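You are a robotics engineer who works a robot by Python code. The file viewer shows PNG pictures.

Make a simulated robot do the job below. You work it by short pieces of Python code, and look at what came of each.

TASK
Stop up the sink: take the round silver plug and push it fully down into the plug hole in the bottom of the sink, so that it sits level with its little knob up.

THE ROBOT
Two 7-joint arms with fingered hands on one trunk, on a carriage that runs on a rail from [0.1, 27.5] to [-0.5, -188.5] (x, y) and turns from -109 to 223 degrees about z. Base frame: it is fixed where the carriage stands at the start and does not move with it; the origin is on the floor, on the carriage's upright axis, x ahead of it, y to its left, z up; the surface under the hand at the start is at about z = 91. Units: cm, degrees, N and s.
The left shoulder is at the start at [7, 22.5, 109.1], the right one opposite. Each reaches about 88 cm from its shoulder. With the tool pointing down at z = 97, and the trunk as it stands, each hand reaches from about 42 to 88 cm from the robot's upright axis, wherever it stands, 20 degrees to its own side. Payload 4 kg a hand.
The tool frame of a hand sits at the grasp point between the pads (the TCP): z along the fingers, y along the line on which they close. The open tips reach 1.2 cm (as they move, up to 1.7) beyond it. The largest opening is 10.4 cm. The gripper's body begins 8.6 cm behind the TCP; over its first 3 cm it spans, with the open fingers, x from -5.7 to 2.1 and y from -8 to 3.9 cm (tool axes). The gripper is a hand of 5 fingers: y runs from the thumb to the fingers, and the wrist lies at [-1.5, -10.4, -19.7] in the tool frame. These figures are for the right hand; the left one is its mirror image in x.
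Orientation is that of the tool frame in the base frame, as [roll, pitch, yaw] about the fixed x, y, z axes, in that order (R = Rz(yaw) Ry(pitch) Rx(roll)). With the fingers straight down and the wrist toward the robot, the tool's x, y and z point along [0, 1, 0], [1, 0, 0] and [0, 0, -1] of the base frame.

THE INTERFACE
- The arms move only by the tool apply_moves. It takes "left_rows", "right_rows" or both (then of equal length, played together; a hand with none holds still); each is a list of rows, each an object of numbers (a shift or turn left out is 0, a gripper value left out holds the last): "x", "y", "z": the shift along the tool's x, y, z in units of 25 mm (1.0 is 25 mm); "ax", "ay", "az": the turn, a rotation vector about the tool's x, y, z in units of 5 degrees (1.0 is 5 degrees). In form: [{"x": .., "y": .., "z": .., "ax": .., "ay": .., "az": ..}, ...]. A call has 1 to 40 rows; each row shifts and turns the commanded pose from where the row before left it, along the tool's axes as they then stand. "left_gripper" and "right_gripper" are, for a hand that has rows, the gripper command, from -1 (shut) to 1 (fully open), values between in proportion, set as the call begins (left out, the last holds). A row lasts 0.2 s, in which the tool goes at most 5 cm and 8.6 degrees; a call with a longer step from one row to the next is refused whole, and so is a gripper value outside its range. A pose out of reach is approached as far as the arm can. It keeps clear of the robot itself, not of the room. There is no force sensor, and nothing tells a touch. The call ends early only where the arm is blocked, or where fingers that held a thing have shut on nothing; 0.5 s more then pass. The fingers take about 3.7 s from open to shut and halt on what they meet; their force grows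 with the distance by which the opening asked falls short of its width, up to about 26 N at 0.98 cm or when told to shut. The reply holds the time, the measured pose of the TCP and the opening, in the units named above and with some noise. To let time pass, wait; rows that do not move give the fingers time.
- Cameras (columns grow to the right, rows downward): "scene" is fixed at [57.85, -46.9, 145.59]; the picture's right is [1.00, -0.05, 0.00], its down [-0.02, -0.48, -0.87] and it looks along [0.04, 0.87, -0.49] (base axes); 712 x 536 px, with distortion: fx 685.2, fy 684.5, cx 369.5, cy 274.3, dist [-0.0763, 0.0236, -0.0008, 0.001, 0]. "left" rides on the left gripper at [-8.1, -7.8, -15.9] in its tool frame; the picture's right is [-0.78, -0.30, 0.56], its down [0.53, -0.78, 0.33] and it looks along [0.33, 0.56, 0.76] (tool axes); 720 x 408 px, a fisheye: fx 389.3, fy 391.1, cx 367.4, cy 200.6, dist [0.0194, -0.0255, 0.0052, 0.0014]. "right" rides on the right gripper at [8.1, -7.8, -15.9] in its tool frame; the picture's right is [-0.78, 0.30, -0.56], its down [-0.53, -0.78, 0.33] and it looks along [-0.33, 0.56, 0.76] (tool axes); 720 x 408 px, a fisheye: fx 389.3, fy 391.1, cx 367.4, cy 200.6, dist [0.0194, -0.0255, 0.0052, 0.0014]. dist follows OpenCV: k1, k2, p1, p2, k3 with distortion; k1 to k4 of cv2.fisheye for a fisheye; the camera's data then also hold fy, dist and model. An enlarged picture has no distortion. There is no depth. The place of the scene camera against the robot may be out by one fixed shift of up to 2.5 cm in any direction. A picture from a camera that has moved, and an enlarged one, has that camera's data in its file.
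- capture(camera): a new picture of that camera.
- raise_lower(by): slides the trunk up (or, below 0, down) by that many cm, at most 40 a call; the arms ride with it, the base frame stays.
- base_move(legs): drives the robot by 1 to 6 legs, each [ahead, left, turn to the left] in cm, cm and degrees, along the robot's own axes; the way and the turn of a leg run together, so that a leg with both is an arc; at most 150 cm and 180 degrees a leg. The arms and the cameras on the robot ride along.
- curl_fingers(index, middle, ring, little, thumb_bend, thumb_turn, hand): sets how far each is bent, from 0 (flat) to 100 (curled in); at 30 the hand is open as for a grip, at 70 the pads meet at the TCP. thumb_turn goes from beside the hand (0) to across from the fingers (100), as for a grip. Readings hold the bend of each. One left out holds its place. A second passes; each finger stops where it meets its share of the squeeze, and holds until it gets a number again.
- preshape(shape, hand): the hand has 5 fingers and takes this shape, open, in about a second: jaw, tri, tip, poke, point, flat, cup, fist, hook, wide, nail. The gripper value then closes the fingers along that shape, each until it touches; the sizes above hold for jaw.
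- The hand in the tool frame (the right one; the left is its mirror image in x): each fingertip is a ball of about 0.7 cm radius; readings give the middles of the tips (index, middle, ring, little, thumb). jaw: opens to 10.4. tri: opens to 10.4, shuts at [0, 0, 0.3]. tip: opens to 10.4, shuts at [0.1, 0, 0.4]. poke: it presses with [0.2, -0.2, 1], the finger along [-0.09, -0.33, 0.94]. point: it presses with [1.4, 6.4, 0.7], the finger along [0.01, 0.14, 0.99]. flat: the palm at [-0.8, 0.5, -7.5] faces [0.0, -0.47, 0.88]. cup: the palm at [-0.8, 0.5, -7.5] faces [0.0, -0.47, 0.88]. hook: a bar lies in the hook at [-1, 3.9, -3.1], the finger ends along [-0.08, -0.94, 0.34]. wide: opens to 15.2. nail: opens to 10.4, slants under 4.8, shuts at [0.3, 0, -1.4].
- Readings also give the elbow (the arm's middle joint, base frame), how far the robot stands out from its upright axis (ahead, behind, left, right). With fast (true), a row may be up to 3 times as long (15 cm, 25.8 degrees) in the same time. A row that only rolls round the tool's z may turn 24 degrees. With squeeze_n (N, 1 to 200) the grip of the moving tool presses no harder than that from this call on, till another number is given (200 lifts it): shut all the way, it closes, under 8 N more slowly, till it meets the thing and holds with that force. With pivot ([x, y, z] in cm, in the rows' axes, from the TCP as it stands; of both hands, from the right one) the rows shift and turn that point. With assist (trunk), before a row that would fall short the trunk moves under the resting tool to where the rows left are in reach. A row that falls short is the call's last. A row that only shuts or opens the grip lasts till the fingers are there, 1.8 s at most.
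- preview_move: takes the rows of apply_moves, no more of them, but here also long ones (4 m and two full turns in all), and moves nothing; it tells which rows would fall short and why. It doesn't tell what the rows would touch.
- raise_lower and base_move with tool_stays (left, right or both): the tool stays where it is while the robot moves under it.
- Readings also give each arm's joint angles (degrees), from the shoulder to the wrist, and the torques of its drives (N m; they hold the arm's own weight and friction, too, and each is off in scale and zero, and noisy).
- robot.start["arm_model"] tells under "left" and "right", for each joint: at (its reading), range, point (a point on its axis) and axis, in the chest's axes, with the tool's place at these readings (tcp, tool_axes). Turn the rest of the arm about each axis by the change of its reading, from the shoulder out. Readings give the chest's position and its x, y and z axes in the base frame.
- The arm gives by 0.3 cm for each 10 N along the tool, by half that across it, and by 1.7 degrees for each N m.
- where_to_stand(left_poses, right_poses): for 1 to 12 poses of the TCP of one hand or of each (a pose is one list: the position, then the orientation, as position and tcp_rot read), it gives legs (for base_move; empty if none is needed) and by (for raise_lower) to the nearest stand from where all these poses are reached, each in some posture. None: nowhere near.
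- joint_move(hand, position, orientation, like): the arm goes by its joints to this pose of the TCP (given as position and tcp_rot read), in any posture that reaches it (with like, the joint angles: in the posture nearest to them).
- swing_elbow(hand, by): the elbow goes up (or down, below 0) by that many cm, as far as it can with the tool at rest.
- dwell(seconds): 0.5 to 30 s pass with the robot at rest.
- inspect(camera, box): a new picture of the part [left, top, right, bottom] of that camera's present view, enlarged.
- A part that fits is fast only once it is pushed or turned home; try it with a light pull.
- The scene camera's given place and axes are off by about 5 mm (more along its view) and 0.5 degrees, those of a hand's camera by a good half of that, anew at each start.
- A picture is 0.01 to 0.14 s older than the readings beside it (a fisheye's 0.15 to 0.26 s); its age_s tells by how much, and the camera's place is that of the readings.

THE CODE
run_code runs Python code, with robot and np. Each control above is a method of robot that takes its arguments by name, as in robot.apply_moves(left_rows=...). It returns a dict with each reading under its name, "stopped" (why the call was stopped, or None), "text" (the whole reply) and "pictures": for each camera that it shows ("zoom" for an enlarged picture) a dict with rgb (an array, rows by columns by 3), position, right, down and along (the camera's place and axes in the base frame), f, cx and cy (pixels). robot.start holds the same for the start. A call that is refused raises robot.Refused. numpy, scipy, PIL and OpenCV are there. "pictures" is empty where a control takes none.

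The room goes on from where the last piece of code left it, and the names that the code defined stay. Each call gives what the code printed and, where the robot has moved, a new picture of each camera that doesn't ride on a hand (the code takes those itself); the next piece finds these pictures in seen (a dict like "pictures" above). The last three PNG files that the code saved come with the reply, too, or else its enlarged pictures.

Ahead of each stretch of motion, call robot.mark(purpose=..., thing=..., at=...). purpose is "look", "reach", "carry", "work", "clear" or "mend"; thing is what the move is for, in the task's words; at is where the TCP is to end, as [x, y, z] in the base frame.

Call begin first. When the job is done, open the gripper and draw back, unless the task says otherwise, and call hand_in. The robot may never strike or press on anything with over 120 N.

Request:
begin()

```text
The code runs in /workdir/runs/start0.
time_s: 0.0
left_position: [40.34, 45.01, 120.68]
left_tcp_rot: [179.9, 0.0, 90.0]
left_finger_gap: 10.36
left_shape: jaw
left_bend: [30.0, 30.0, 30.0, 30.0, 30.0, 97.0]
left_fingertips: [[-0.56, 5.86, 0.25], [1.12, 5.94, 0.37], [2.81, 6.06, 0.02], [4.33, 5.68, -2.0], [-0.01, -5.88, 0.22]]
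left_joint angles: [6.1, 104.7, 39.6, 99.9, 103.8, -95.4, 19.1]
left_joint torques: [5.85, 13.46, 5.88, -3.0, -0.33, 0.82, -0.02]
left_elbow: [7.34, 55.07, 119.04]
right_position: [52.45, -2.45, 115.36]
right_tcp_rot: [-179.9, 0.0, 90.0]
right_finger_gap: 10.38
right_shape: jaw
right_bend: [30.0, 30.0, 30.0, 30.0, 30.0, 97.0]
right_fingertips: [[0.6, 5.77, 0.27], [-1.05, 5.84, 0.37], [-2.83, 5.96, 0.02], [-4.27, 5.65, -1.92], [0.03, -5.84, 0.16]]
right_joint angles: [110.7, 20.2, -69.5, 95.6, -104.3, 105.6, -109.4]
right_joint torques: [12.12, 1.43, 5.83, -1.44, -0.63, -0.22, 0.01]
right_elbow: [37.06, -32.64, 121.14]
trunk travel left (down, up): [-58.6, 35.4]
robot x, y, heading: [0.22, 0.09, -0.0]
stands out: [60.0, 22.8, 61.9, 210.5]
chest position: [0.03, -0.07, 109.12]
chest axes: [[1.0, 0.0, 0.0], [0.0, 1.0, 0.0], [0.0, 0.0, 1.0]]
at 0 s; pictures: scene
```

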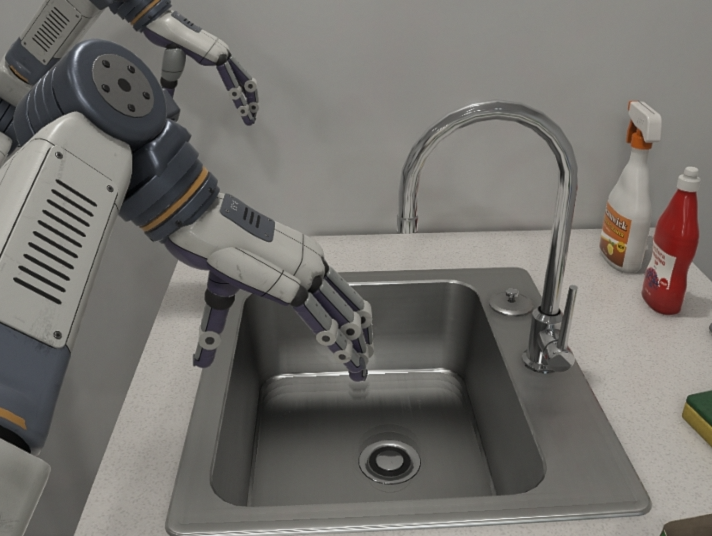

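```python
from PIL import Image
import json
print(robot.start.keys())
def save(p,name): Image.fromarray(np.asarray(p['rgb']).astype('uint8')).save(name)
r=robot.inspect(camera='scene',box=[470,265,560,335]); pz=r['pictures']['zoom']; save(pz,'plug.png'); print({k:v for k,v in pz.items() if k!='rgb'})
r=robot.inspect(camera='scene',box=[340,425,440,500]); hz=r['pictures']['zoom']; save(hz,'hole.png'); print({k:v for k,v in hz.items() if k!='rgb'})
r=robot.capture(camera='right'); pr=r['pictures']['right']; save(pr,'right.png'); print({k:v for k,v in pr.items() if k!='rgb'})
print(robot.start['arm_model'])
```

```text
dict_keys(['stopped', 'text', 'time_s', 'left_position', 'left_tcp_rot', 'left_finger_gap', 'left_shape', 'left_bend', 'left_fingertips', 'left_joint angles', 'left_joint torques', 'left_elbow', 'right_position', 'right_tcp_rot', 'right_finger_gap', 'right_shape', 'right_bend', 'right_fingertips', 'right_joint angles', 'right_joint torques', 'right_elbow', 'trunk travel left (down, up)', 'robot x, y, heading', 'stands out', 'chest position', 'chest axes', 'pictures', 'arm_model'])
{'position': array([ 57.85, -46.9 , 145.59]), 'right': array([ 0.9987, -0.0502,  0.    ]), 'down': array([-0.0244, -0.4849, -0.8742]), 'along': array([ 0.0439,  0.8731, -0.4855]), 'f': 5242.0, 'cx': -761.9, 'cy': 71.0, 'age_s': 0.104}
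{'position': array([ 57.85, -46.9 , 145.59]), 'right': array([ 0.9987, -0.0502,  0.    ]), 'down': array([-0.0244, -0.4849, -0.8742]), 'along': array([ 0.0439,  0.8731, -0.4855]), 'f': 4817.9, 'cx': 211.2, 'cy': -1065.0, 'age_s': 0.104}
{'position': array([ 44.75,   5.72, 131.16]), 'right': array([ 0.2961, -0.7757,  0.5574]), 'down': array([-0.7767, -0.5351, -0.3321]), 'along': array([ 0.5559, -0.3347, -0.7609]), 'f': 389.3, 'cx': 367.4, 'cy': 200.6, 'fy': 391.1, 'dist': array([ 0.0194, -0.0255,  0.0052,  0.0014]), 'model': 'fisheye', 'age_s': 0.223}
{'left': {'at': [6.14, 104.67, 39.58, 99.9, 103.77, -95.42, 19.06], 'range': [[-66.0, 170.0], [-23.0, 147.0], [-147.0, 147.0], [2.0, 144.0], [-164.0, 164.0], [-115.0, 115.0], [-172.0, 172.0]], 'point': [[7.0, 15.5, 0.0], [7.0, 22.5, 0.0], [6.72, 32.37, 2.57], [7.48, 55.07, 9.95], [14.78, 53.59, 17.26], [29.89, 46.51, 31.22], [33.2, 46.51, 26.83]], 'axis': [[0.0, -1.0, 0.0], [0.9943, 0.0, 0.107], [0.0271, -0.9674, -0.2518], [0.7133, 0.1952, -0.6732], [-0.6946, 0.3253, -0.6417], [-0.2608, -0.9451, -0.1968], [-0.6018, -0.0003, 0.7986]], 'slides': [False, False, False, False, False, False, False], 'tcp': [40.34, 45.02, 11.5], 'tool_axes': [[0.0, 1.0, 0.0003], [1.0, 0.0, 0.0], [0.0, 0.0003, -1.0]]}, 'right': {'at': [110.7, 20.24, -69.54, 95.59, -104.34, 105.6, -109.38], 'range': [[-66.0, 170.0], [-23.0, 147.0], [-147.0, 147.0], [2.0, 144.0], [-164.0, 164.0], [-115.0, 115.0], [-172.0, 172.0]], 'point': [[7.0, -15.5, 0.0], [7.0, -22.5, 0.0], [15.95, -26.03, 3.38], [37.2, -32.5, 12.16], [39.94, -23.72, 17.07], [41.97, -3.95, 25.93], [45.28, -3.95, 21.54]], 'axis': [[0.0, -1.0, 0.0], [0.3534, 0.0, -0.9355], [0.8777, -0.346, 0.3316], [-0.4443, -0.328, 0.8337], [0.0933, 0.9086, 0.4071], [-0.7533, 0.3318, -0.5679], [0.602, 0.0, -0.7985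]], 'slides': [False, False, False, False, False, False, False], 'tcp': [52.41, -2.45, 6.21], 'tool_axes': [[-0.0001, 1.0, 0.0], [1.0, 0.0001, 0.0002], [0.0002, 0.0, -1.0]]}}
at 0 s; pictures: plug.png, hole.png, right.png
```

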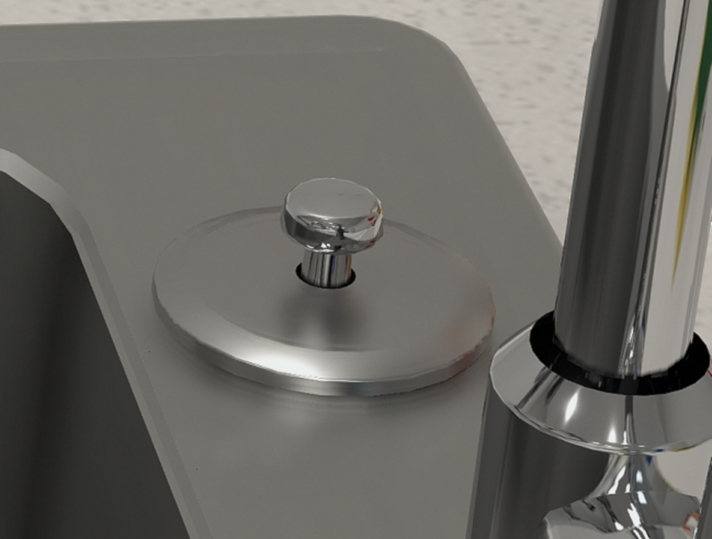

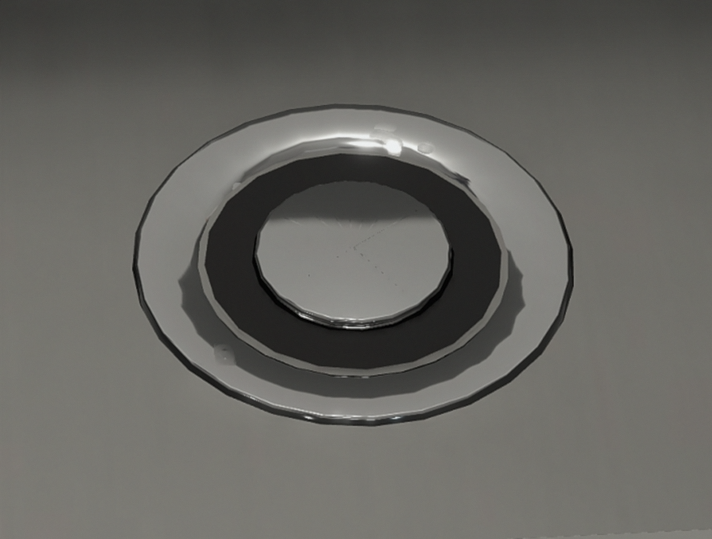

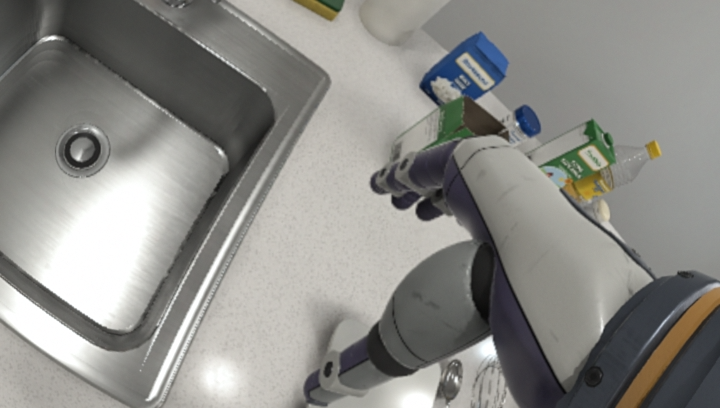

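```python
r=robot.capture(camera='left'); pl=r['pictures']['left']; save(pl,'left.png'); print({k:v for k,v in pl.items() if k!='rgb'})
ps=robot.capture(camera='scene')['pictures']['scene']; print({k:v for k,v in ps.items() if k!='rgb'})
Image.fromarray(ps['rgb']).resize((1424,1072),Image.LANCZOS).save('scene.png')
r=robot.inspect(camera='right',box=[42,115,122,190]); hrz=r['pictures']['zoom']; save(hrz,'holeR.png'); print({k:v for k,v in hrz.items() if k!='rgb'})
```

```text
{'position': array([ 32.43,  36.85, 136.63]), 'right': array([-0.2962, -0.7756, -0.5575]), 'down': array([-0.7769,  0.5351, -0.3316]), 'along': array([ 0.5555,  0.3349, -0.7611]), 'f': 389.3, 'cx': 367.4, 'cy': 200.6, 'fy': 391.1, 'dist': array([ 0.0194, -0.0255,  0.0052,  0.0014]), 'model': 'fisheye', 'age_s': 0.246}
{'position': array([ 57.85, -46.9 , 145.59]), 'right': array([ 0.9987, -0.0502,  0.    ]), 'down': array([-0.0244, -0.4849, -0.8742]), 'along': array([ 0.0439,  0.8731, -0.4855]), 'f': 685.2, 'cx': 369.5, 'cy': 274.3, 'fy': 684.5, 'dist': array([-0.0763,  0.0236, -0.0008,  0.001 ,  0.    ]), 'model': 'radial', 'age_s': 0.104}
{'position': array([ 44.75,   5.72, 131.16]), 'right': array([ 0.2961, -0.7757,  0.5574]), 'down': array([-0.7767, -0.5351, -0.3321]), 'along': array([ 0.5559, -0.3347, -0.7609]), 'f': 1794.6, 'cx': 2022.8, 'cy': 652.9, 'age_s': 0.223}
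at 0 s; pictures: left.png, scene.png, holeR.png
```

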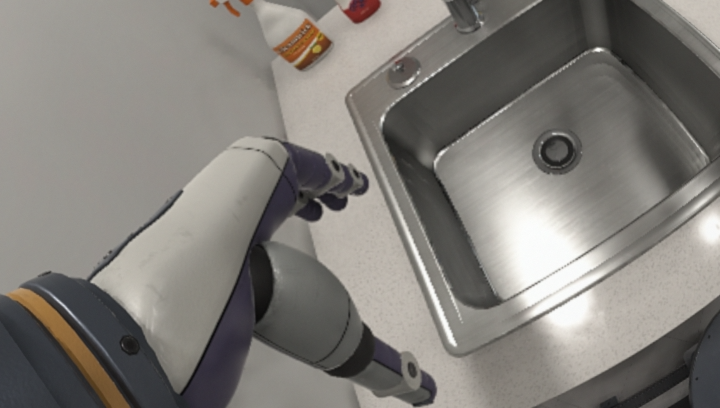

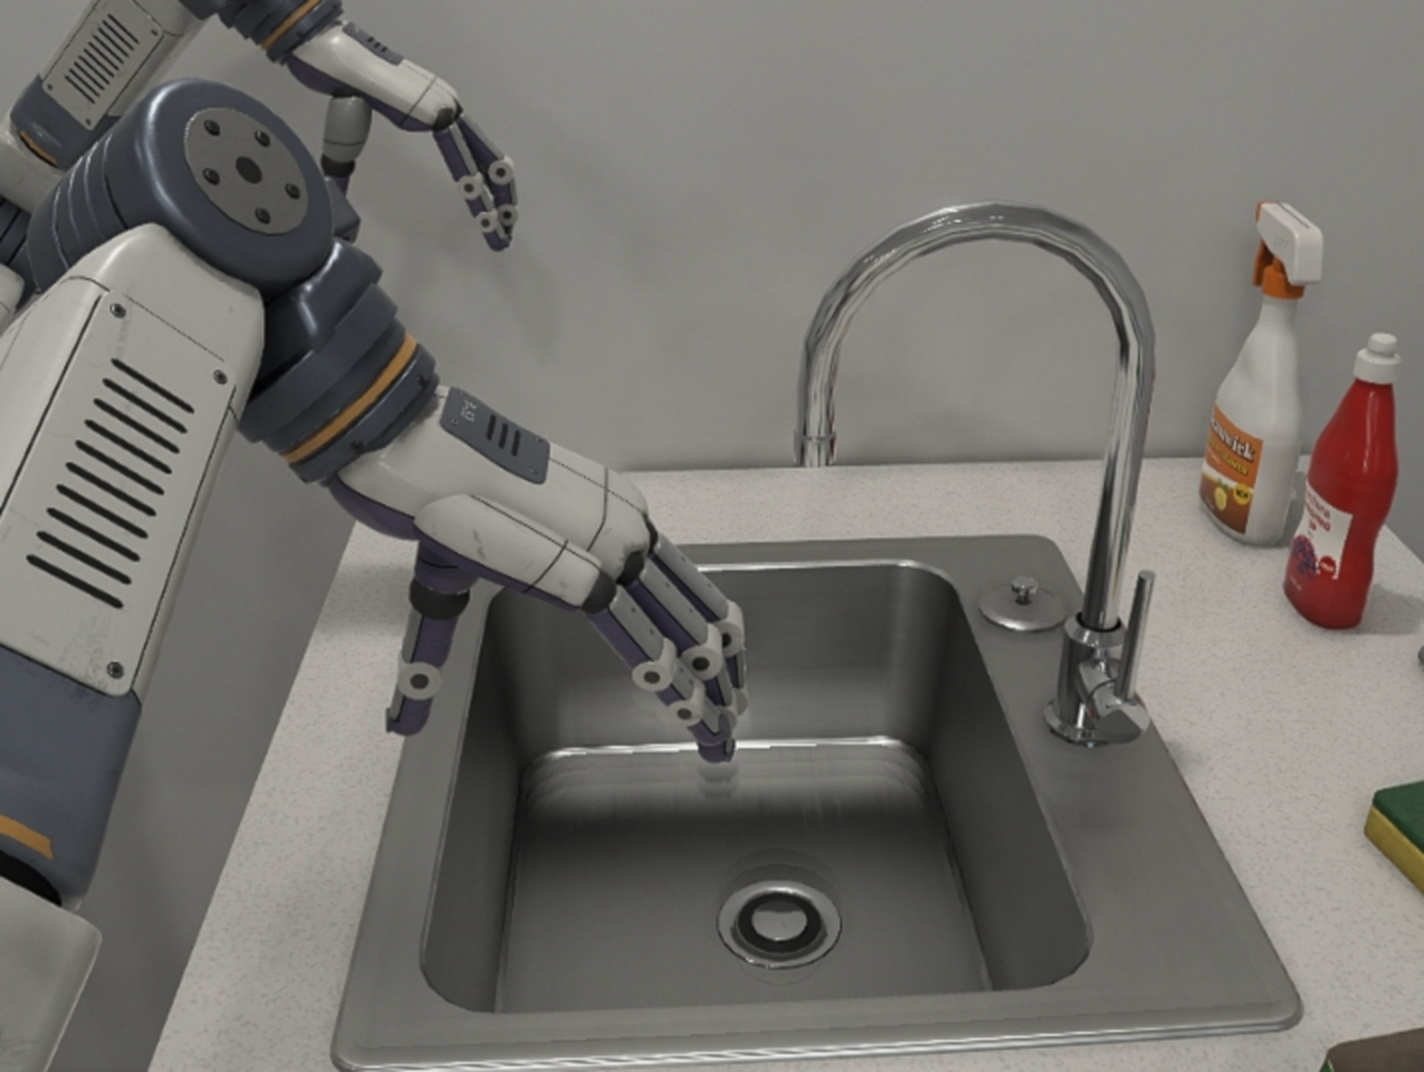

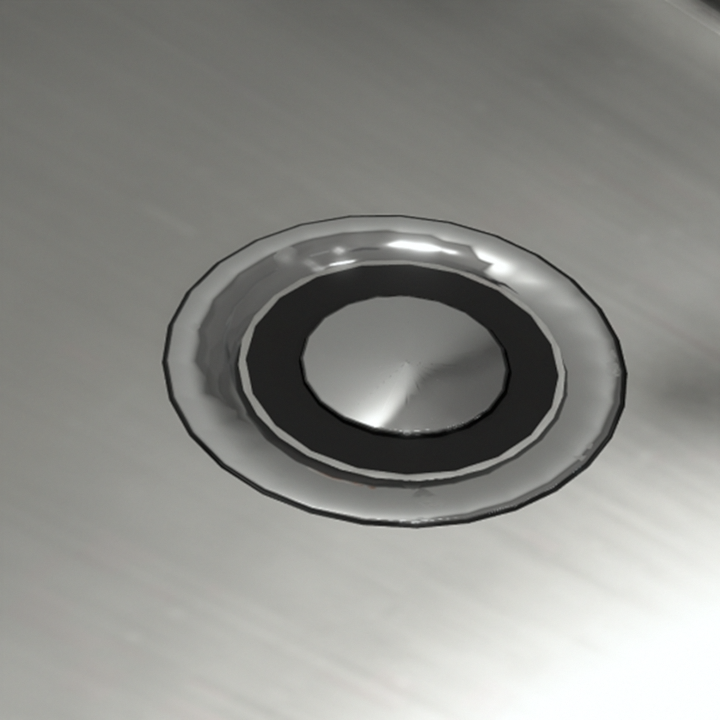

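```python
import cv2
def ray(p,u,v):
    m=p.get('model')
    K=np.array([[p['f'],0,p['cx']],[0,p.get('fy',p['f']),p['cy']],[0,0,1.]])
    pt=np.array([[[u,v]]],float)
    if m=='fisheye': x,y=cv2.fisheye.undistortPoints(pt,K,np.array(p['dist'],float))[0,0]
    elif m=='radial': x,y=cv2.undistortPoints(pt,K,np.array(p['dist'],float))[0,0]
    else: x,y=(u-p['cx'])/p['f'],(v-p['cy'])/p['f']
    d=x*np.array(p['right'])+y*np.array(p['down'])+np.array(p['along'])
    return np.array(p['position'],float),d/np.linalg.norm(d)
def tri(rs):
    A=np.zeros((3,3));b=np.zeros(3)
    for o,d in rs:
        M=np.eye(3)-np.outer(d,d);A+=M;b+=M@o
    X=np.linalg.solve(A,b)
    return X,[float(np.linalg.norm(np.cross(X-o,d))) for o,d in rs]
def onz(p,u,v,z):
    o,d=ray(p,u,v);return o+d*(z-o[2])/d[2]
def proj(p,X):
    X=np.atleast_2d(X)-np.array(p['position'])
    c=np.stack([X@np.array(p['right']),X@np.array(p['down']),X@np.array(p['along'])],1)
    K=np.array([[p['f'],0,p['cx']],[0,p.get('fy',p['f']),p['cy']],[0,0,1.]])
    m=p.get('model')
    if m=='fisheye': return cv2.fisheye.projectPoints(c[None],np.zeros(3),np.zeros(3),K,np.array(p['dist'],float))[0][0]
    if m=='radial': return cv2.projectPoints(c,np.zeros(3),np.zeros(3),K,np.array(p['dist'],float))[0][:,0]
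    return np.stack([p['f']*c[:,0]/c[:,2]+p['cx'],p['f']*c[:,1]/c[:,2]+p['cy']],1)
r=robot.inspect(camera='left',box=[374,42,434,102]); plz=r['pictures']['zoom']; save(plz,'plugL.png'); print({k:v for k,v in plz.items() if k!='rgb'})
r=robot.inspect(camera='left',box=[517,112,597,192]); hlz=r['pictures']['zoom']; save(hlz,'holeL.png'); print({k:v for k,v in hlz.items() if k!='rgb'})
```

```text
{'position': array([ 32.43,  36.85, 136.63]), 'right': array([-0.2962, -0.7756, -0.5575]), 'down': array([-0.7769,  0.5351, -0.3316]), 'along': array([ 0.5555,  0.3349, -0.7611]), 'f': 2685.9, 'cx': 91.7, 'cy': 1286.3, 'age_s': 0.246}
{'position': array([ 32.43,  36.85, 136.63]), 'right': array([-0.2962, -0.7756, -0.5575]), 'down': array([-0.7769,  0.5351, -0.3316]), 'along': array([ 0.5555,  0.3349, -0.7611]), 'f': 2607.7, 'cx': -1052.2, 'cy': 730.4, 'age_s': 0.246}
at 0 s; pictures: plugL.png, holeL.png
```

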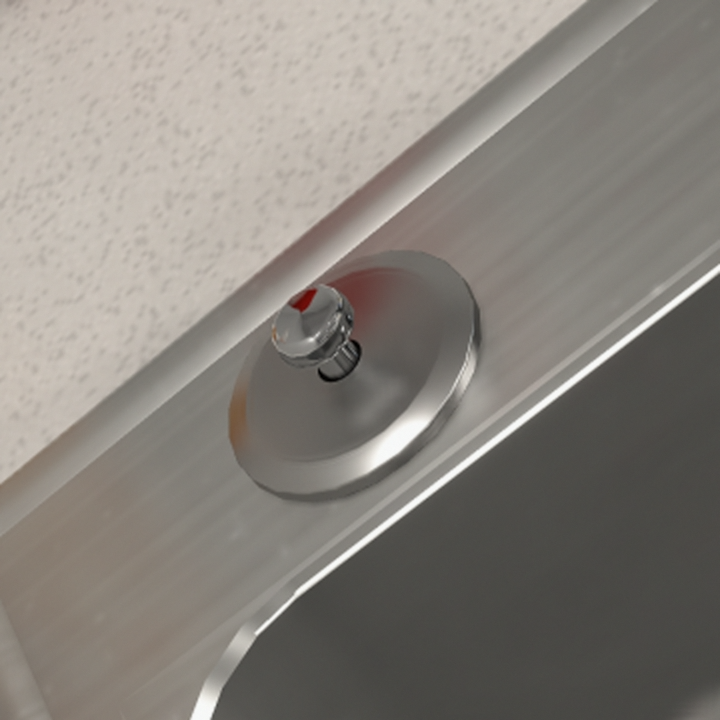

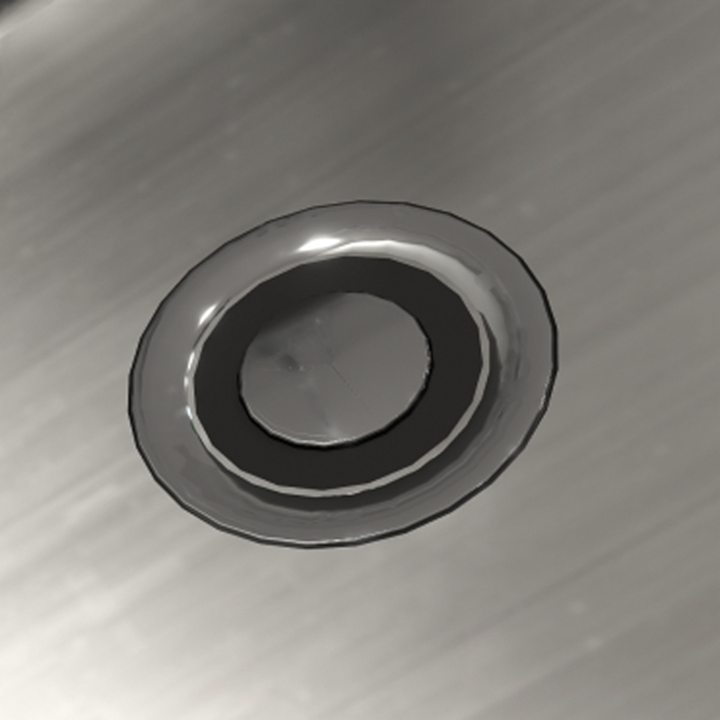

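```python
np.set_printoptions(precision=2,suppress=True,linewidth=150)
print('hole inner disc LR',tri([ray(hlz,333,365),ray(hrz,407,363)]))
print('hole outer LR',tri([ray(hlz,344,374),ray(hrz,395,371)]))
print('hole inner all',tri([ray(hlz,333,365),ray(hrz,407,363),ray(hz,353,251)]))
print('knob top',tri([ray(plz,308,321),ray(pz,333,200)]))
print('stem foot',tri([ray(plz,339,360),ray(pz,326,272)]))
from scipy.optimize import least_squares
def circ(p,pts,z):
    P=np.array([onz(p,u,v,z)[:2] for u,v in pts])
    f=lambda c:np.linalg.norm(P-c[:2],axis=1)-c[2]
    s=least_squares(f,[*P.mean(0),2]);return s.x,np.abs(s.fun).max()
for z in (76,77,78):
  print(z,'outer',circ(hlz,[(128,400),(375,200),(559,350),(310,548),(200,262),(500,240),(490,485),(170,495)],z),
  circ(hrz,[(163,362),(375,214),(627,378),(415,528),(230,254),(550,266),(560,490),(240,479)],z),
  circ(hz,[(133,266),(345,103),(574,270),(355,426)],z))
  print(z,'ring',circ(hlz,[(189,385),(355,252),(490,355),(325,497)],z),circ(hrz,[(239,362),(392,261),(567,378),(410,481)],z),circ(hz,[(198,258),(350,150),(508,262),(354,376)],z))
for z in (91,92,92.5):
  print(z,'plug',circ(plz,[(228,425),(405,250),(480,325),(305,497),(440,425),(250,340)],z),circ(pz,[(153,285),(300,207),(495,312),(340,385)],z))
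print('sink corner far-left back',tri([ray(pl,346,97),ray(ps,524,268)]))
print('tap base',tri([ray(pl,468,20),ray(ps,548,358)]))
print('front-left corner',onz(pl,452,355,91.5),'basin',[onz(pl,*a,91.5) for a in [(383,120),(465,305),(720,160),(520,10)]])
```

```text
hole inner disc LR (array([64.54, 27.31, 72.99]), [0.16767105213447153, 0.16767105213447675])
hole outer LR (array([64.12, 27.28, 73.15]), [0.18559584343029897, 0.18559584343029495])
hole inner all (array([64.55, 27.31, 72.91]), [0.1547967243861525, 0.1825787571518078, 0.030175622466268252])
knob top (array([84.2 , 41.95, 92.7 ]), [0.06848916792665438, 0.06848916792665281])
stem foot (array([84.25, 41.97, 91.05]), [0.1113636140244775, 0.1113636140244551])
76 outer (array([62.68, 27.8 ,  4.39]), np.float64(0.018200956628310117)) (array([63.56, 26.15,  4.38]), np.float64(0.06427422713438968)) (array([64.24, 23.93,  4.41]), np.float64(0.020314184296562843))
76 ring (array([62.64, 27.81,  3.09]), np.float64(0.005879282345785164)) (array([63.56, 26.11,  3.1 ]), np.float64(0.013035802674345565)) (array([64.23, 23.88,  3.09]), np.float64(0.00615503412966989))
77 outer (array([62.18, 27.94,  4.32]), np.float64(0.017900759424004598)) (array([63.22, 25.78,  4.3 ]), np.float64(0.06310899456789443)) (array([64.15, 22.91,  4.34]), np.float64(0.020022271893066268))
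77 ring (array([62.14, 27.96,  3.03]), np.float64(0.0057823124846652085)) (array([63.22, 25.74,  3.04]), np.float64(0.012799475573380459)) (array([64.14, 22.86,  3.04]), np.float64(0.00606658703780294))
78 outer (array([61.68, 28.09,  4.25]), np.float64(0.017600562225341676)) (array([62.88, 25.41,  4.22]), np.float64(0.06194376201847973)) (array([64.06, 21.89,  4.28]), np.float64(0.019730359441415324))
78 ring (array([61.64, 28.1 ,  2.98]), np.float64(0.005685342630062262)) (array([62.88, 25.37,  2.98]), np.float64(0.012563148463029972)) (array([64.05, 21.84,  3.  ]), np.float64(0.005978139941485328))
91 plug (array([83.91, 41.95,  3.5 ]), np.float64(0.14392329485457278)) (array([83.92, 41.06,  3.38]), np.float64(0.023327356185961712))
92 plug (array([82.78, 41.84,  3.42]), np.float64(0.14076915730132056)) (array([83.44, 39.45,  3.31]), np.float64(0.022900036915842747))
92.5 plug (array([82.21, 41.78,  3.38]), np.float64(0.13919208852528442)) (array([83.2 , 38.65,  3.28]), np.float64(0.02268637727878664))
sink corner far-left back (array([89.26, 53.79, 90.13]), [0.044610930509770254, 0.044610930509794186])
tap base (array([85.78, 27.2 , 90.54]), [0.14502674122008236, 0.14502674122009657])
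front-left corner [39.37 53.51 91.5 ] basin [array([77.02, 48.95, 91.5 ]), array([44.22, 49.54, 91.5 ]), array([41.65, 13.6 , 91.5 ]), array([79.23, 19.72, 91.5 ])]
at 0 s; pictures: none, as the robot has not moved
```

```python
def ony(p,u,v,y):
    o,d=ray(p,u,v);return o+d*(y-o[1])/d[1]
print('spout tip',ony(ps,407,232,27.2),'top',ony(ps,495,101,27.2),'stem',ony(ps,568,180,27.2),'lever top',ony(ps,573,287,22))
print('wall',onz(ps,330,235,90),onz(ps,590,229,90), onz(pl,272,62,90),onz(pl,312,235,90))
print('spray',onz(ps,625,268,90),'red',onz(ps,662,312,90))
print('counter front',onz(ps,178,262,90),onz(ps,78,530,90))
print('basin',[onz(ps,*a,90.2) for a in [(250,292),(470,285),(545,470),(212,480),(380,500)]])
r=robot.inspect(camera='scene',box=[380,90,600,380]); tz=r['pictures']['zoom']; save(tz,'tap.png'); print({k:v for k,v in tz.items() if k!='rgb'})
print(robot.where_to_stand(left_poses=[[84.2,42,93,180,0,100],[84.2,42,100,180,0,100],[64.3,27.3,75,180,0,90]])['text'])
print(robot.where_to_stand(left_poses=[[84.2,42,93,180,0,90],[84.2,42,100,180,0,90],[64.3,27.3,75,180,0,90]])['text'])
r=robot.preview_move(left_rows=[{'x':-3/2.5,'y':35/2.5,'z':20/2.5}]);print(r)
```

```text
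spout tip [ 66.09  27.2  110.08] top [ 75.42  27.2  125.87] stem [ 84.95  27.2  116.43] lever top [ 85.59  22.   104.86]
wall [56.28 68.53 90.  ] [105.88  68.77  90.  ] [120.36  68.71  90.  ] [67.15 69.25 90.  ]
spray [106.75  53.07  90.  ] red [107.18  38.84  90.  ]
counter front [29.84 59.13 90.  ] [30.66  1.15 90.  ]
basin [array([43.53, 47.85, 90.2 ]), array([78.95, 48.32, 90.2 ]), array([80.01,  7.11, 90.2 ]), array([43.41,  7.45, 90.2 ]), array([61.5 ,  3.83, 90.2 ])]
{'position': array([ 57.85, -46.9 , 145.59]), 'right': array([ 1.  , -0.05,  0.  ]), 'down': array([-0.02, -0.48, -0.87]), 'along': array([ 0.04,  0.87, -0.49]), 'f': 1257.1, 'cx': 132.2, 'cy': 342.5, 'age_s': 0.104}
legs: [[0.05, 22.26, 0.0], [0.0, 0.0, -60.0]]
by: 0.0
legs: [[0.07, 27.54, 0.0], [0.0, 0.0, -60.0]]
by: 0.0
{'stopped': None, 'text': 'every row is in reach\nleft fingertips at the last pose, as now bent (base frame): [[81.1, 41.4, 100.3], [81.2, 43.1, 100.2], [81.3, 44.8, 100.6], [81.0, 46.3, 102.5], [69.4, 42.0, 100.4]]', 'every row is in reach': '', 'left fingertips at the last pose, as now bent (base frame)': [[81.1, 41.4, 100.3], [81.2, 43.1, 100.2], [81.3, 44.8, 100.6], [81.0, 46.3, 102.5], [69.4, 42.0, 100.4]], 'pictures': {}}
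at 0 s; pictures: scene, tap.png
```

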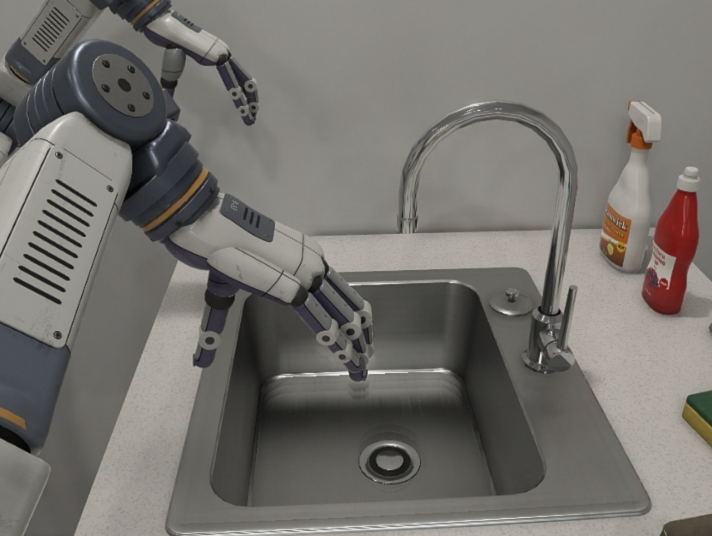

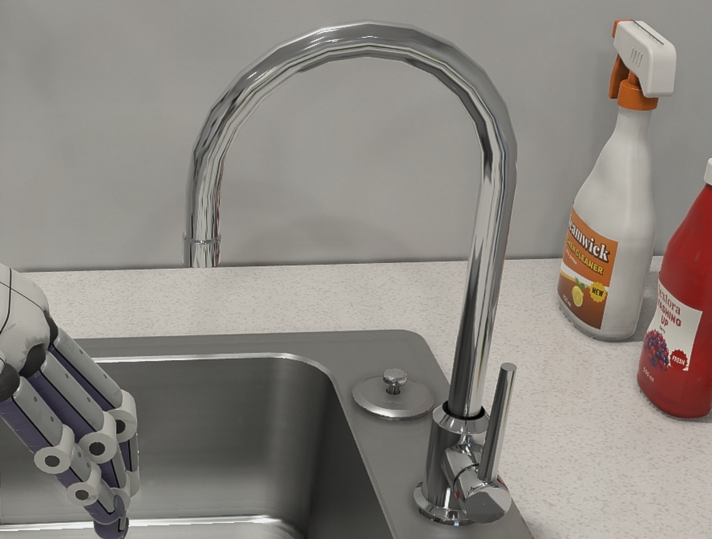

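```python
from scipy.spatial.transform import Rotation as Rot, Slerp
for n,uv in dict(greencarton_top=(470,110),greencarton_low=(400,150),blue=(440,95),green2=(600,130),green2low=(540,165),bottle=(655,150),plate=(390,360),whisk=(490,380),roll=(390,30)).items():
    print(n,onz(pr,*uv,90),onz(pr,*uv,110))
print('carton in scene',onz(ps,690,520,110),onz(ps,690,520,100))
for d in (37,38,39,40,41):
    print(d,robot.preview_move(left_rows=[{'x':-3/2.5,'y':d/2.5,'z':27/2.5}])['text'][:200])
def Rof(e): return Rot.from_euler('xyz',e,degrees=True)
def mkrows(p0,R0,poses):
    rows=[];p=np.array(p0,float);R=R0
    for q,Q in poses:
        d=R.inv().apply(np.array(q)-p)/2.5; a=np.degrees((R.inv()*Q).as_rotvec())/5
        rows.append(dict(x=float(d[0]),y=float(d[1]),z=float(d[2]),ax=float(a[0]),ay=float(a[1]),az=float(a[2])))
        p=np.array(q,float);R=Q
    return rows
from scipy.interpolate import PchipInterpolator
def path(p0,R0,way,R1,n,ease=True):
    W=np.array([p0]+list(way),float); s=np.r_[0,np.cumsum(np.linalg.norm(np.diff(W,axis=0),axis=1)+1e-6)]; s/=s[-1]
    f=PchipInterpolator(s,W); t=np.arange(1,n+1)/n
    if ease: t=0.3*t+0.7*(3*t**2-2*t**3)
    t=np.clip(t,0,1); sl=Slerp([0,1],Rot.concatenate([R0,R1]))
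    return [(f(a),sl(a)) for a in t]
def show(r):
    for k in ['stopped','time_s','left_position','left_tcp_rot','left_finger_gap','left_bend','left_fingertips','left_joint angles','left_joint torques','left_elbow','right_position','robot x, y, heading','chest position']:
        print(k,r.get(k))
```

```text
greencarton_top [109.03 -26.91  90.  ] [ 77.79 -11.05 110.  ]
greencarton_low [ 86.62 -14.56  90.  ] [ 66.27  -4.71 110.  ]
blue [105.73 -18.88  90.  ] [ 76.1   -6.92 110.  ]
green2 [166.96 -94.69  90.  ] [107.58 -45.9  110.  ]
green2low [113.26 -52.02  90.  ] [ 79.97 -23.96 110.  ]
bottle [ 240.92 -191.84   90.  ] [145.6  -95.85 110.  ]
plate [ 56.07 -23.29  90.  ] [ 50.57  -9.19 110.  ]
whisk [ 59.49 -43.53  90.  ] [ 52.33 -19.6  110.  ]
roll [112.09  -3.91  90.  ] [ 79.37   0.77 110.  ]
carton in scene [ 80.48 -17.34 110.  ] [ 86.84  -9.04 100.  ]
37 left hand would fall short: row 1 (row 1: joint 1, 2 at its end (1 is at the shoulder); short by 1.2 cm and 0.0 degrees; another posture of the arm reaches the last pose; with assist the robot looks f
38 left hand would fall short: row 1 (row 1: joint 1, 2 at its end (1 is at the shoulder); short by 2.4 cm and 0.0 degrees; another posture of the arm reaches the last pose; with assist the robot looks f
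39 left hand would fall short: row 1 (row 1: joint 1, 2 at its end (1 is at the shoulder); short by 3.4 cm and 0.0 degrees; another posture of the arm reaches the last pose; with assist the robot looks f
40 left hand would fall short: row 1 (row 1: joint 1, 2 at its end (1 is at the shoulder); short by 4.5 cm and 0.0 degrees; no clear posture reaches the last pose from here; it does with the tool turned 
41 left hand would fall short: row 1 (row 1: joint 1, 2 at its end (1 is at the shoulder); short by 5.8 cm and 0.0 degrees; no clear posture reaches the last pose from here; it does with the tool turned
at 0 s; pictures: scene
```

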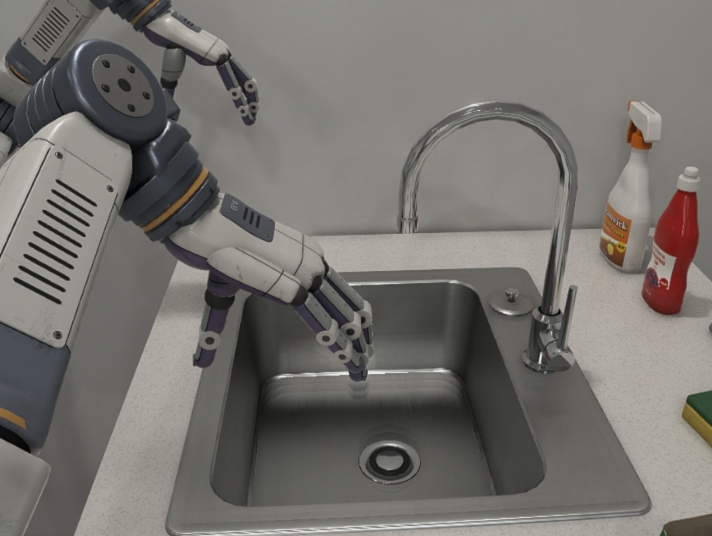

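```python
AM=robot.start['arm_model']['left']
q0=np.array(AM['at']);RG=np.array(AM['range']);PT=np.array(AM['point']);AX=np.array(AM['axis']);AX/=np.linalg.norm(AX,axis=1)[:,None]
def fk(q):
    R=np.eye(3);t=np.zeros(3);ps_=[];ax=[]
    for i in range(7):
        ps_.append(R@PT[i]+t);ax.append(R@AX[i])
        Ri=Rot.from_rotvec(AX[i]*np.radians(q[i]-q0[i])).as_matrix()
        t=R@(PT[i]-Ri@PT[i])+t;R=R@Ri
    return R@np.array(AM['tcp'])+t,R@np.array(AM['tool_axes']).T,np.array(ps_),np.array(ax)
def jac(q):
    p,R,P,A=fk(q);return np.vstack([np.cross(A,p-P).T/100,A.T])
def ik(q,p,R,k=0.01):
    q=q.copy()
    for it in range(25):
        pc,Rc,_,_=fk(q);e=np.r_[(p-pc)/100,Rot.from_matrix(R@Rc.T).as_rotvec()]
        J=jac(q);Ji=J.T@np.linalg.inv(J@J.T+1e-5*np.eye(6))
        m=(q-RG.mean(1))/(np.diff(RG)[:,0]/2)
        dq=Ji@e+((np.eye(7)-Ji@J)@(-k*m**5) if it<18 else 0)
        q=np.clip(q+np.degrees(np.clip(dq,-.2,.2)),RG[:,0],RG[:,1])
    return q,np.linalg.norm(fk(q)[0]-p)
def sim(th,y0,yawp=90,yawh=90):
    q=q0.copy();out=[]
    def step(q,p,R,h,y):
        B=Rot.from_euler('z',h,degrees=True).as_matrix();c=np.array([0,y,109.12])
        q,e=ik(q,B.T@(p-c),B.T@R.as_matrix());return q,e,B@fk(q)[2][3]+c
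    p=np.array([40.34,45.01,120.68]);R=Rof([180,0,90])
    for t in np.linspace(0,1,12): q,e,el=step(q,p,R,th*t,y0*t)
    print(th,y0,'after base',q,el)
    for w,yw in [([84.2,42,99],yawp),([84.2,42,92.7],yawp),([80,42,98],yawp),([66,40,94],yawh),([64.3,27.3,80],yawh),([64.3,27.3,75],yawh)]:
        em=0;ey=0
        for pp,RR in path(p,R,[w],Rof([180,0,yw]),10):
            q,e,el=step(q,pp,RR,th,y0);em=max(em,e);ey=max(ey,el[1])
        p,R=pp,RR;print('  ',w,q,el,round(em,2),round(ey,1))
for th,y0 in [(-30,8),(-45,0),(-45,12),(-55,18)]: sim(th,y0)
```

```text
-30 8 after base [  82.24  122.56  -17.94  111.36  105.88 -114.3    26.66] [ 16.78  57.77 113.4 ]
   [84.2, 42, 99] [ 73.16  70.32 -40.35  54.63  60.24 -76.42   6.09] [ 43.99  45.05 106.9 ] 0.0 57.7
   [84.2, 42, 92.7] [ 62.98  72.98 -42.05  57.45  65.49 -67.37   9.37] [ 42.62  46.46 105.33] 0.0 46.5
   [80, 42, 98] [ 63.56  80.84 -41.43  69.82  68.46 -73.61  14.88] [ 39.78  49.53 107.46] 0.0 49.5
   [66, 40, 94] [ 53.2  110.35 -56.51 107.44  79.03 -53.98  38.34] [ 27.    55.87 116.14] 0.0 55.9
   [64.3, 27.3, 80] [ 45.81  92.19 -64.3  116.78  45.93 -56.18  72.56] [ 35.17  52.99 109.39] 0.0 55.8
   [64.3, 27.3, 75] [ 41.25  88.77 -67.12 113.49  38.33 -51.97  78.02] [ 36.26  52.25 107.69] 0.0 53.0
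-45 0 after base [  87.7   146.33  -26.41   93.38  100.78 -114.82   -0.27] [ 15.12  44.41 112.02]
   [84.2, 42, 99] [ 88.37  95.77 -63.54  43.24  78.01 -70.4  -10.42] [ 43.77  36.14 110.05] 0.0 45.0
   [84.2, 42, 92.7] [ 84.19  99.18 -78.56  46.7   92.08 -58.13  -8.84] [ 42.39  37.34 109.86] 0.0 37.3
   [80, 42, 98] [ 83.67 107.23 -70.    59.91  86.27 -66.03  -2.79] [ 38.45  40.08 110.7 ] 0.0 40.1
   [66, 40, 94] [ 87.77 133.32 -82.02  97.75  85.66 -59.65  11.16] [ 23.86  44.87 110.24] 0.0 44.9
   [64.3, 27.3, 80] [  88.91  127.17 -106.82  115.44   54.5   -45.5    49.18] [ 27.38  44.39 108.89] 0.0 44.9
   [64.3, 27.3, 75] [  84.7   122.68 -114.33  112.18   44.87  -36.7    60.69] [ 29.89  43.79 109.85] 0.0 44.4
-45 12 after base [  85.78  143.5   -19.97  112.16  110.3  -114.57   24.06] [ 16.66  56.54 112.97]
   [84.2, 42, 99] [ 78.81  97.37 -62.88  65.98  76.2  -69.14  13.68] [ 43.19  48.64 110.51] 0.0 56.9
   [84.2, 42, 92.7] [ 73.86  99.72 -72.11  68.44  81.66 -57.08  16.95] [ 42.28  49.39 110.78] 0.0 49.4
   [80, 42, 98] [ 74.68 106.44 -65.75  78.84  80.25 -65.12  20.16] [ 39.07  51.6  111.98] 0.0 51.6
   [66, 40, 94] [ 76.73 128.64 -77.24 113.42  77.23 -57.73  37.03] [ 27.01  56.09 114.06] 0.0 56.1
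   [64.3, 27.3, 80] [ 73.39 111.15 -96.77 123.52  43.01 -53.91  78.3 ] [ 36.68  53.   111.86] 0.0 56.1
   [64.3, 27.3, 75] [  66.32  106.49 -100.26  120.08   33.22  -48.25   89.28] [ 39.18  51.54 111.9 ] 0.0 52.9
-55 18 after base [  86.75  147.    -15.71  115.65  112.99 -115.     30.68] [ 21.89  59.04 112.64]
   [84.2, 42, 99] [ 87.85 109.08 -71.59  73.4   74.01 -70.79  19.22] [ 43.95  51.57 110.09] 1.55 59.2
   [84.2, 42, 92.7] [ 86.02 111.25 -82.41  75.71  76.9  -59.45  22.83] [ 43.01  52.3  110.1 ] 0.0 52.3
   [80, 42, 98] [ 84.25 117.17 -73.17  85.3   76.58 -67.98  25.09] [ 40.08  54.24 111.07] 0.0 54.2
   [66, 40, 94] [ 87.03 137.92 -80.94 118.55  72.45 -65.6   40.05] [ 28.62  58.63 110.67] 0.0 58.6
   [64.3, 27.3, 80] [  85.85  119.97 -106.76  127.19   40.73  -60.39   79.45] [ 38.56  55.17 109.65] 0.0 58.6
   [64.3, 27.3, 75] [  77.36  114.43 -111.19  123.64   31.19  -53.12   92.26] [ 41.42  53.39 111.11] 0.0 55.1
at 0 s; pictures: none, as the robot has not moved
```

```python
robot.mark(purpose='reach',thing='round silver plug',at=[84.2,41.7,92.8])
r=robot.base_move(legs=[[0,7,-32]],tool_stays='left'); print(r['text'])
```

```text
time_s: 2.1
left_position: [40.38, 45.04, 120.65]
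left_tcp_rot: [-179.9, 0.1, 90.1]
left_finger_gap: 10.36
left_shape: jaw
left_bend: [30.0, 30.0, 30.0, 30.0, 30.0, 97.0]
left_fingertips: [[-0.56, 5.86, 0.25], [1.12, 5.94, 0.37], [2.81, 6.06, 0.02], [4.33, 5.68, -2.0], [-0.01, -5.88, 0.22]]
left_joint angles: [18.8, 94.8, 41.3, 104.2, 95.6, -113.0, 23.8]
left_joint torques: [3.13, 15.04, 4.27, -2.32, -0.16, 0.84, -0.1]
left_elbow: [15.29, 56.66, 113.89]
right_position: [51.45, -8.23, 115.2]
right_tcp_rot: [180.0, 0.0, 81.5]
right_finger_gap: 10.38
right_shape: jaw
right_bend: [30.0, 30.0, 30.0, 30.0, 30.0, 97.0]
right_fingertips: [[0.6, 5.77, 0.27], [-1.05, 5.84, 0.37], [-2.83, 5.96, 0.02], [-4.27, 5.65, -1.92], [0.03, -5.84, 0.16]]
right_joint angles: [110.7, 20.2, -69.5, 95.6, -104.3, 105.6, -109.4]
right_joint torques: [12.52, 1.05, 5.86, -1.83, -0.59, -0.22, 0.01]
right_elbow: [31.99, -35.56, 121.14]
trunk travel left (down, up): [-58.6, 35.4]
robot x, y, heading: [-0.35, 1.71, -8.7]
stands out: [60.0, 22.8, 62.6, 211.9]
chest position: [0.04, 1.89, 109.09]
chest axes: [[0.9889, -0.1484, -0.0001], [0.1484, 0.9889, -0.0003], [0.0002, 0.0003, 1.0]]
cut short: leg 1
at 2 s; pictures: scene
```

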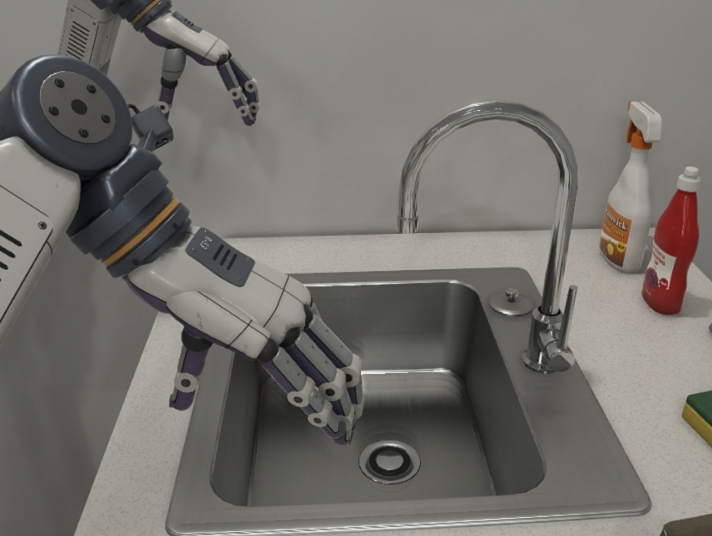

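```python
last=r
def step(q,p,R,h,y,k=0.0):
    B=Rot.from_euler('z',h,degrees=True).as_matrix();c=np.array([0,y,109.12])
    q,e=ik(q,B.T@(p-c),B.T@R.as_matrix(),k);return q,e,B@fk(q)[2][3]+c
RD=Rof([180,0,90]);p=np.array([40.34,45.01,120.68])
q=q0.copy()
for t in np.linspace(0,1,10): q,e,el=step(q,p,RD,-8.55*t,1.9*t)
print(q,el)
for k in (0,0.01):
 for way in ([[48,44.5,107],[62,43.5,101]],[[62,43.5,101]]):
  q=np.array(r['left_joint angles'])
  for i,(pp,RR) in enumerate(path(p,RD,way,RD,12)):
    q,e,el=step(q,pp,RR,-8.55,1.9,k)
    if i%3==2: print(pp,q,el)
  for t in np.linspace(0,1,10): q,e,el=step(q,pp,RD,-8.55-24*t,1.9+5*t,k)
  print('turn',q,el)
  for i,(p2,RR) in enumerate(path(pp,RD,[[83,42,98],[84.2,42,92.7]],RD,12)): q,e,el=step(q,p2,RR,-32.55,6.9,k)
  print('plug',q,el,e)
print(robot.preview_move(left_rows=mkrows(p,RD,path(p,RD,[[48,44.5,107],[62,43.5,101],[82,42,98]],RD,20)))['text'])
print(robot.preview_move(left_rows=mkrows(p,RD,path(p,RD,[[62,43.5,101],[82,42,98]],RD,20)))['text'])
```

```text
[  18.14   94.9    42.06  104.23   95.62 -112.95   23.67] [ 15.38  56.48 113.61]
[ 42.43  44.88 114.71] [  18.     84.49   39.99  111.12   87.49 -113.24   23.73] [ 17.37  56.39 107.7 ]
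[ 47.87  44.51 107.12] [  12.87   76.77   33.64  113.24   77.21 -104.47   21.58] [ 18.31  55.63 102.96]
[ 55.92  43.94 102.52] [ 10.22  97.9    5.99 104.25  86.78 -69.77  24.84] [ 16.35  56.22 114.27]
[ 62.   43.5 101. ] [-16.8  112.25  16.73  93.53  97.55 -52.66  22.98] [ 20.56  53.17 121.4 ]
turn [ 48.46 129.25 -54.41 107.6  100.08 -48.87  23.52] [ 20.6   52.91 123.41]
plug [-36.65 106.98  18.28  57.47 106.75 -44.73   8.9 ] [ 41.98  45.16 116.43] 1.6280579355608324e-14
[ 44.33  44.73 117.05] [  14.82   92.49   37.87  105.66   91.62 -106.21   23.27] [ 16.14  56.52 112.14]
[ 51.17  44.25 110.84] [  6.06  93.21  30.44 104.52  87.69 -90.5   23.  ] [ 16.7   56.41 112.2 ]
[ 58.01  43.78 104.63] [ -8.68 101.95  24.37  98.89  90.11 -68.89  23.59] [ 18.14  55.39 116.6 ]
[ 62.   43.5 101. ] [-20.91 108.45  24.64  93.53  93.46 -56.93  23.48] [ 20.78  53.88 119.26]
turn [  -4.41   60.54   63.02  107.6    52.27 -112.18    8.6 ] [34.19 47.93 93.93]
plug [-36.52 107.1   17.94  57.47 107.01 -44.61   8.85] [ 41.99  45.13 116.49] 3.275440170573378e-14
[ 42.43  44.88 114.71] [  17.51   84.54   40.43  111.12   87.54 -113.16   23.73] [ 17.33  56.4  107.72]
[ 47.87  44.51 107.12] [   8.56   78.1    36.67  113.24   78.33 -102.79   21.95] [ 17.68  55.89 103.58]
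[ 55.92  43.94 102.52] [  2.67  94.01  16.82 104.25  83.86 -73.95  24.48] [ 17.06  56.35 112.16]
[ 62.   43.5 101. ] [-18.   110.88  19.28  93.53  96.07 -54.17  23.2 ] [ 20.62  53.44 120.65]
turn [  -9.48   61.73   65.31  107.6    54.86 -109.86   10.43] [33.26 48.91 94.68]
plug [-39.12 105.22  24.23  57.47 102.74 -46.66   9.62] [ 41.9   45.51 115.51] 3.197442310920451e-14
[ 44.33  44.73 117.05] [  15.94   92.56   36.68  105.66   91.68 -106.13   23.27] [ 16.1   56.53 112.16]
[ 51.17  44.25 110.84] [  7.65  93.37  28.7  104.52  87.83 -90.31  23.01] [ 16.64  56.42 112.28]
[ 58.01  43.78 104.63] [ -7.41 102.57  22.51  98.89  90.68 -68.17  23.59] [ 18.03  55.33 116.96]
[ 62.   43.5 101. ] [-20.04 109.08  23.13  93.53  94.14 -56.2   23.42] [ 20.73  53.77 119.63]
turn [  -9.93   61.83   65.52  107.6    55.08 -109.66   10.58] [33.18 48.99 94.75]
plug [-39.25 105.15  24.52  57.47 102.56 -46.75   9.64] [ 41.9   45.53 115.47] 1.5888218580782548e-14
every row is in reach
left fingertips at the last pose, as now bent (base frame): [[87.8, 41.5, 97.5], [87.9, 43.2, 97.4], [88.0, 44.9, 97.8], [87.7, 46.4, 99.7], [76.1, 42.1, 97.6]]
every row is in reach
left fingertips at the last pose, as now bent (base frame): [[87.8, 41.5, 97.5], [87.9, 43.2, 97.4], [88.0, 44.9, 97.8], [87.7, 46.4, 99.7], [76.1, 42.1, 97.6]]
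at 2 s; pictures: scene
```

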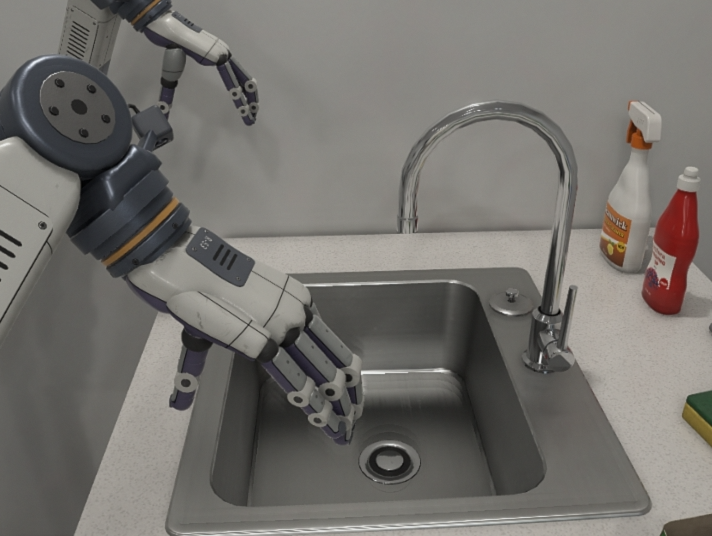

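```python
def sim2(dh,dy,k,yawp=90,yawh=90):
    h=-8.55+dh;y=1.9+dy;q=np.array(last['left_joint angles'])
    B=Rot.from_euler('z',h,degrees=True).as_matrix();c=np.array([0,y,109.12])
    p,R,_,_=fk(q);p=B@p+c;R=Rot.from_matrix(B@R);print(dh,dy,k,'hand',p)
    for w,yw in [([62,43,106],yawp),([83,42,98],yawp),([84.2,42,92.7],yawp),([80,42,97],yawp),([68,38,93],yawh),([64.3,27.3,80],yawh),([64.3,27.3,75],yawh)]:
        em=0;ey=0;ez=200
        for pp,RR in path(p,R,[w],Rof([180,0,yw]),8):
            q,e,el=step(q,pp,RR,h,y,k);em=max(em,e);ey=max(ey,el[1]);ez=min(ez,el[2])
        p,R=pp,RR;print('  ',w,q,el,round(em,2),round(ey,1),round(ez,1))
for k in (0,0.01):
    sim2(-16,5,k)
sim2(-12,4,0.0)
```

```text
-16 5 0 hand [ 50.68  37.27 120.58]
   [62, 43, 106] [  11.37   74.4    36.42  102.9    63.39 -105.51   19.58] [ 32.32  53.22 101.59] 0.0 55.1 101.6
   [83, 42, 98] [-46.55 119.94  27.16  54.33 115.25 -47.28   7.81] [ 40.61  44.98 120.04] 0.0 54.5 102.3
   [84.2, 42, 92.7] [-55.79 120.36  29.4   51.6  118.46 -41.51   6.13] [ 42.15  44.09 117.82] 0.0 44.9 117.8
   [80, 42, 97] [-36.65 115.31  20.64  65.77 107.08 -46.08  15.09] [ 37.96  47.76 120.17] 0.0 47.8 118.1
   [68, 38, 93] [ 13.24 104.03 -19.41 102.15  78.35 -51.54  41.79] [ 29.57  54.57 116.95] 0.0 54.6 115.8
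   [64.3, 27.3, 80] [  9.17  74.06 -15.39 113.61  42.98 -68.87  56.91] [32.39 52.62 99.7 ] 0.0 54.6 99.7
   [64.3, 27.3, 75] [  6.43  70.09 -18.13 110.37  36.89 -64.44  57.77] [31.86 51.99 97.24] 0.0 52.6 97.2
-16 5 0.01 hand [ 50.68  37.27 120.58]
   [62, 43, 106] [   5.55   76.27   40.02  102.9    65.54 -103.24   20.7 ] [ 31.55  53.87 102.48] 0.0 55.1 102.5
   [83, 42, 98] [-47.13 119.4   28.88  54.33 113.8  -47.87   8.17] [ 40.6   45.14 119.76] 0.0 54.6 103.4
   [84.2, 42, 92.7] [-56.3  119.92  30.93  51.6  117.11 -41.98   6.51] [ 42.12  44.23 117.6 ] 0.0 45.1 117.6
   [80, 42, 97] [-37.44 114.47  22.82  65.77 105.4  -47.    15.46] [ 37.95  47.97 119.74] 0.0 48.0 117.8
   [68, 38, 93] [ 15.27 102.73 -20.18 102.15  77.49 -52.98  41.4 ] [ 29.57  54.76 116.19] 0.0 54.8 111.8
   [64.3, 27.3, 80] [ 11.57  76.05 -19.2  113.61  43.65 -67.36  58.64] [ 32.65  52.82 100.84] 0.0 54.8 100.8
   [64.3, 27.3, 75] [  9.23  72.5  -22.73 110.37  37.55 -62.8   60.18] [32.34 52.26 98.59] 0.0 52.8 98.6
-12 4 0.0 hand [ 48.44  39.73 120.58]
   [62, 43, 106] [  8.44  83.45  28.02 100.53  72.33 -93.66  23.46] [ 28.39  55.48 106.46] 0.0 56.1 106.4
   [83, 42, 98] [-54.54 125.32  33.56  48.99 119.22 -47.65   4.52] [ 40.55  43.68 119.69] 0.0 55.6 108.1
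   [84.2, 42, 92.7] [-63.15 126.02  35.75  45.85 122.19 -42.57   2.54] [ 42.04  42.8  117.13] 0.0 43.6 117.1
   [80, 42, 97] [-45.79 120.52  27.46  61.51 111.91 -45.11  12.03] [ 37.85  46.52 120.44] 0.0 46.5 117.4
   [68, 38, 93] [-10.46 105.89   2.62  99.38  80.54 -49.13  41.22] [ 29.36  53.82 118.  ] 0.0 53.8 118.0
   [64.3, 27.3, 80] [-47.09 115.03  18.12 110.95  49.06 -41.36  86.3 ] [ 36.64  48.82 117.9 ] 0.0 53.7 117.9
   [64.3, 27.3, 75] [-58.9  116.39  22.3  107.76  39.65 -38.69  95.16] [ 38.58  47.64 115.69] 0.0 48.7 115.7
at 2 s; pictures: none, as the robot has not moved
```

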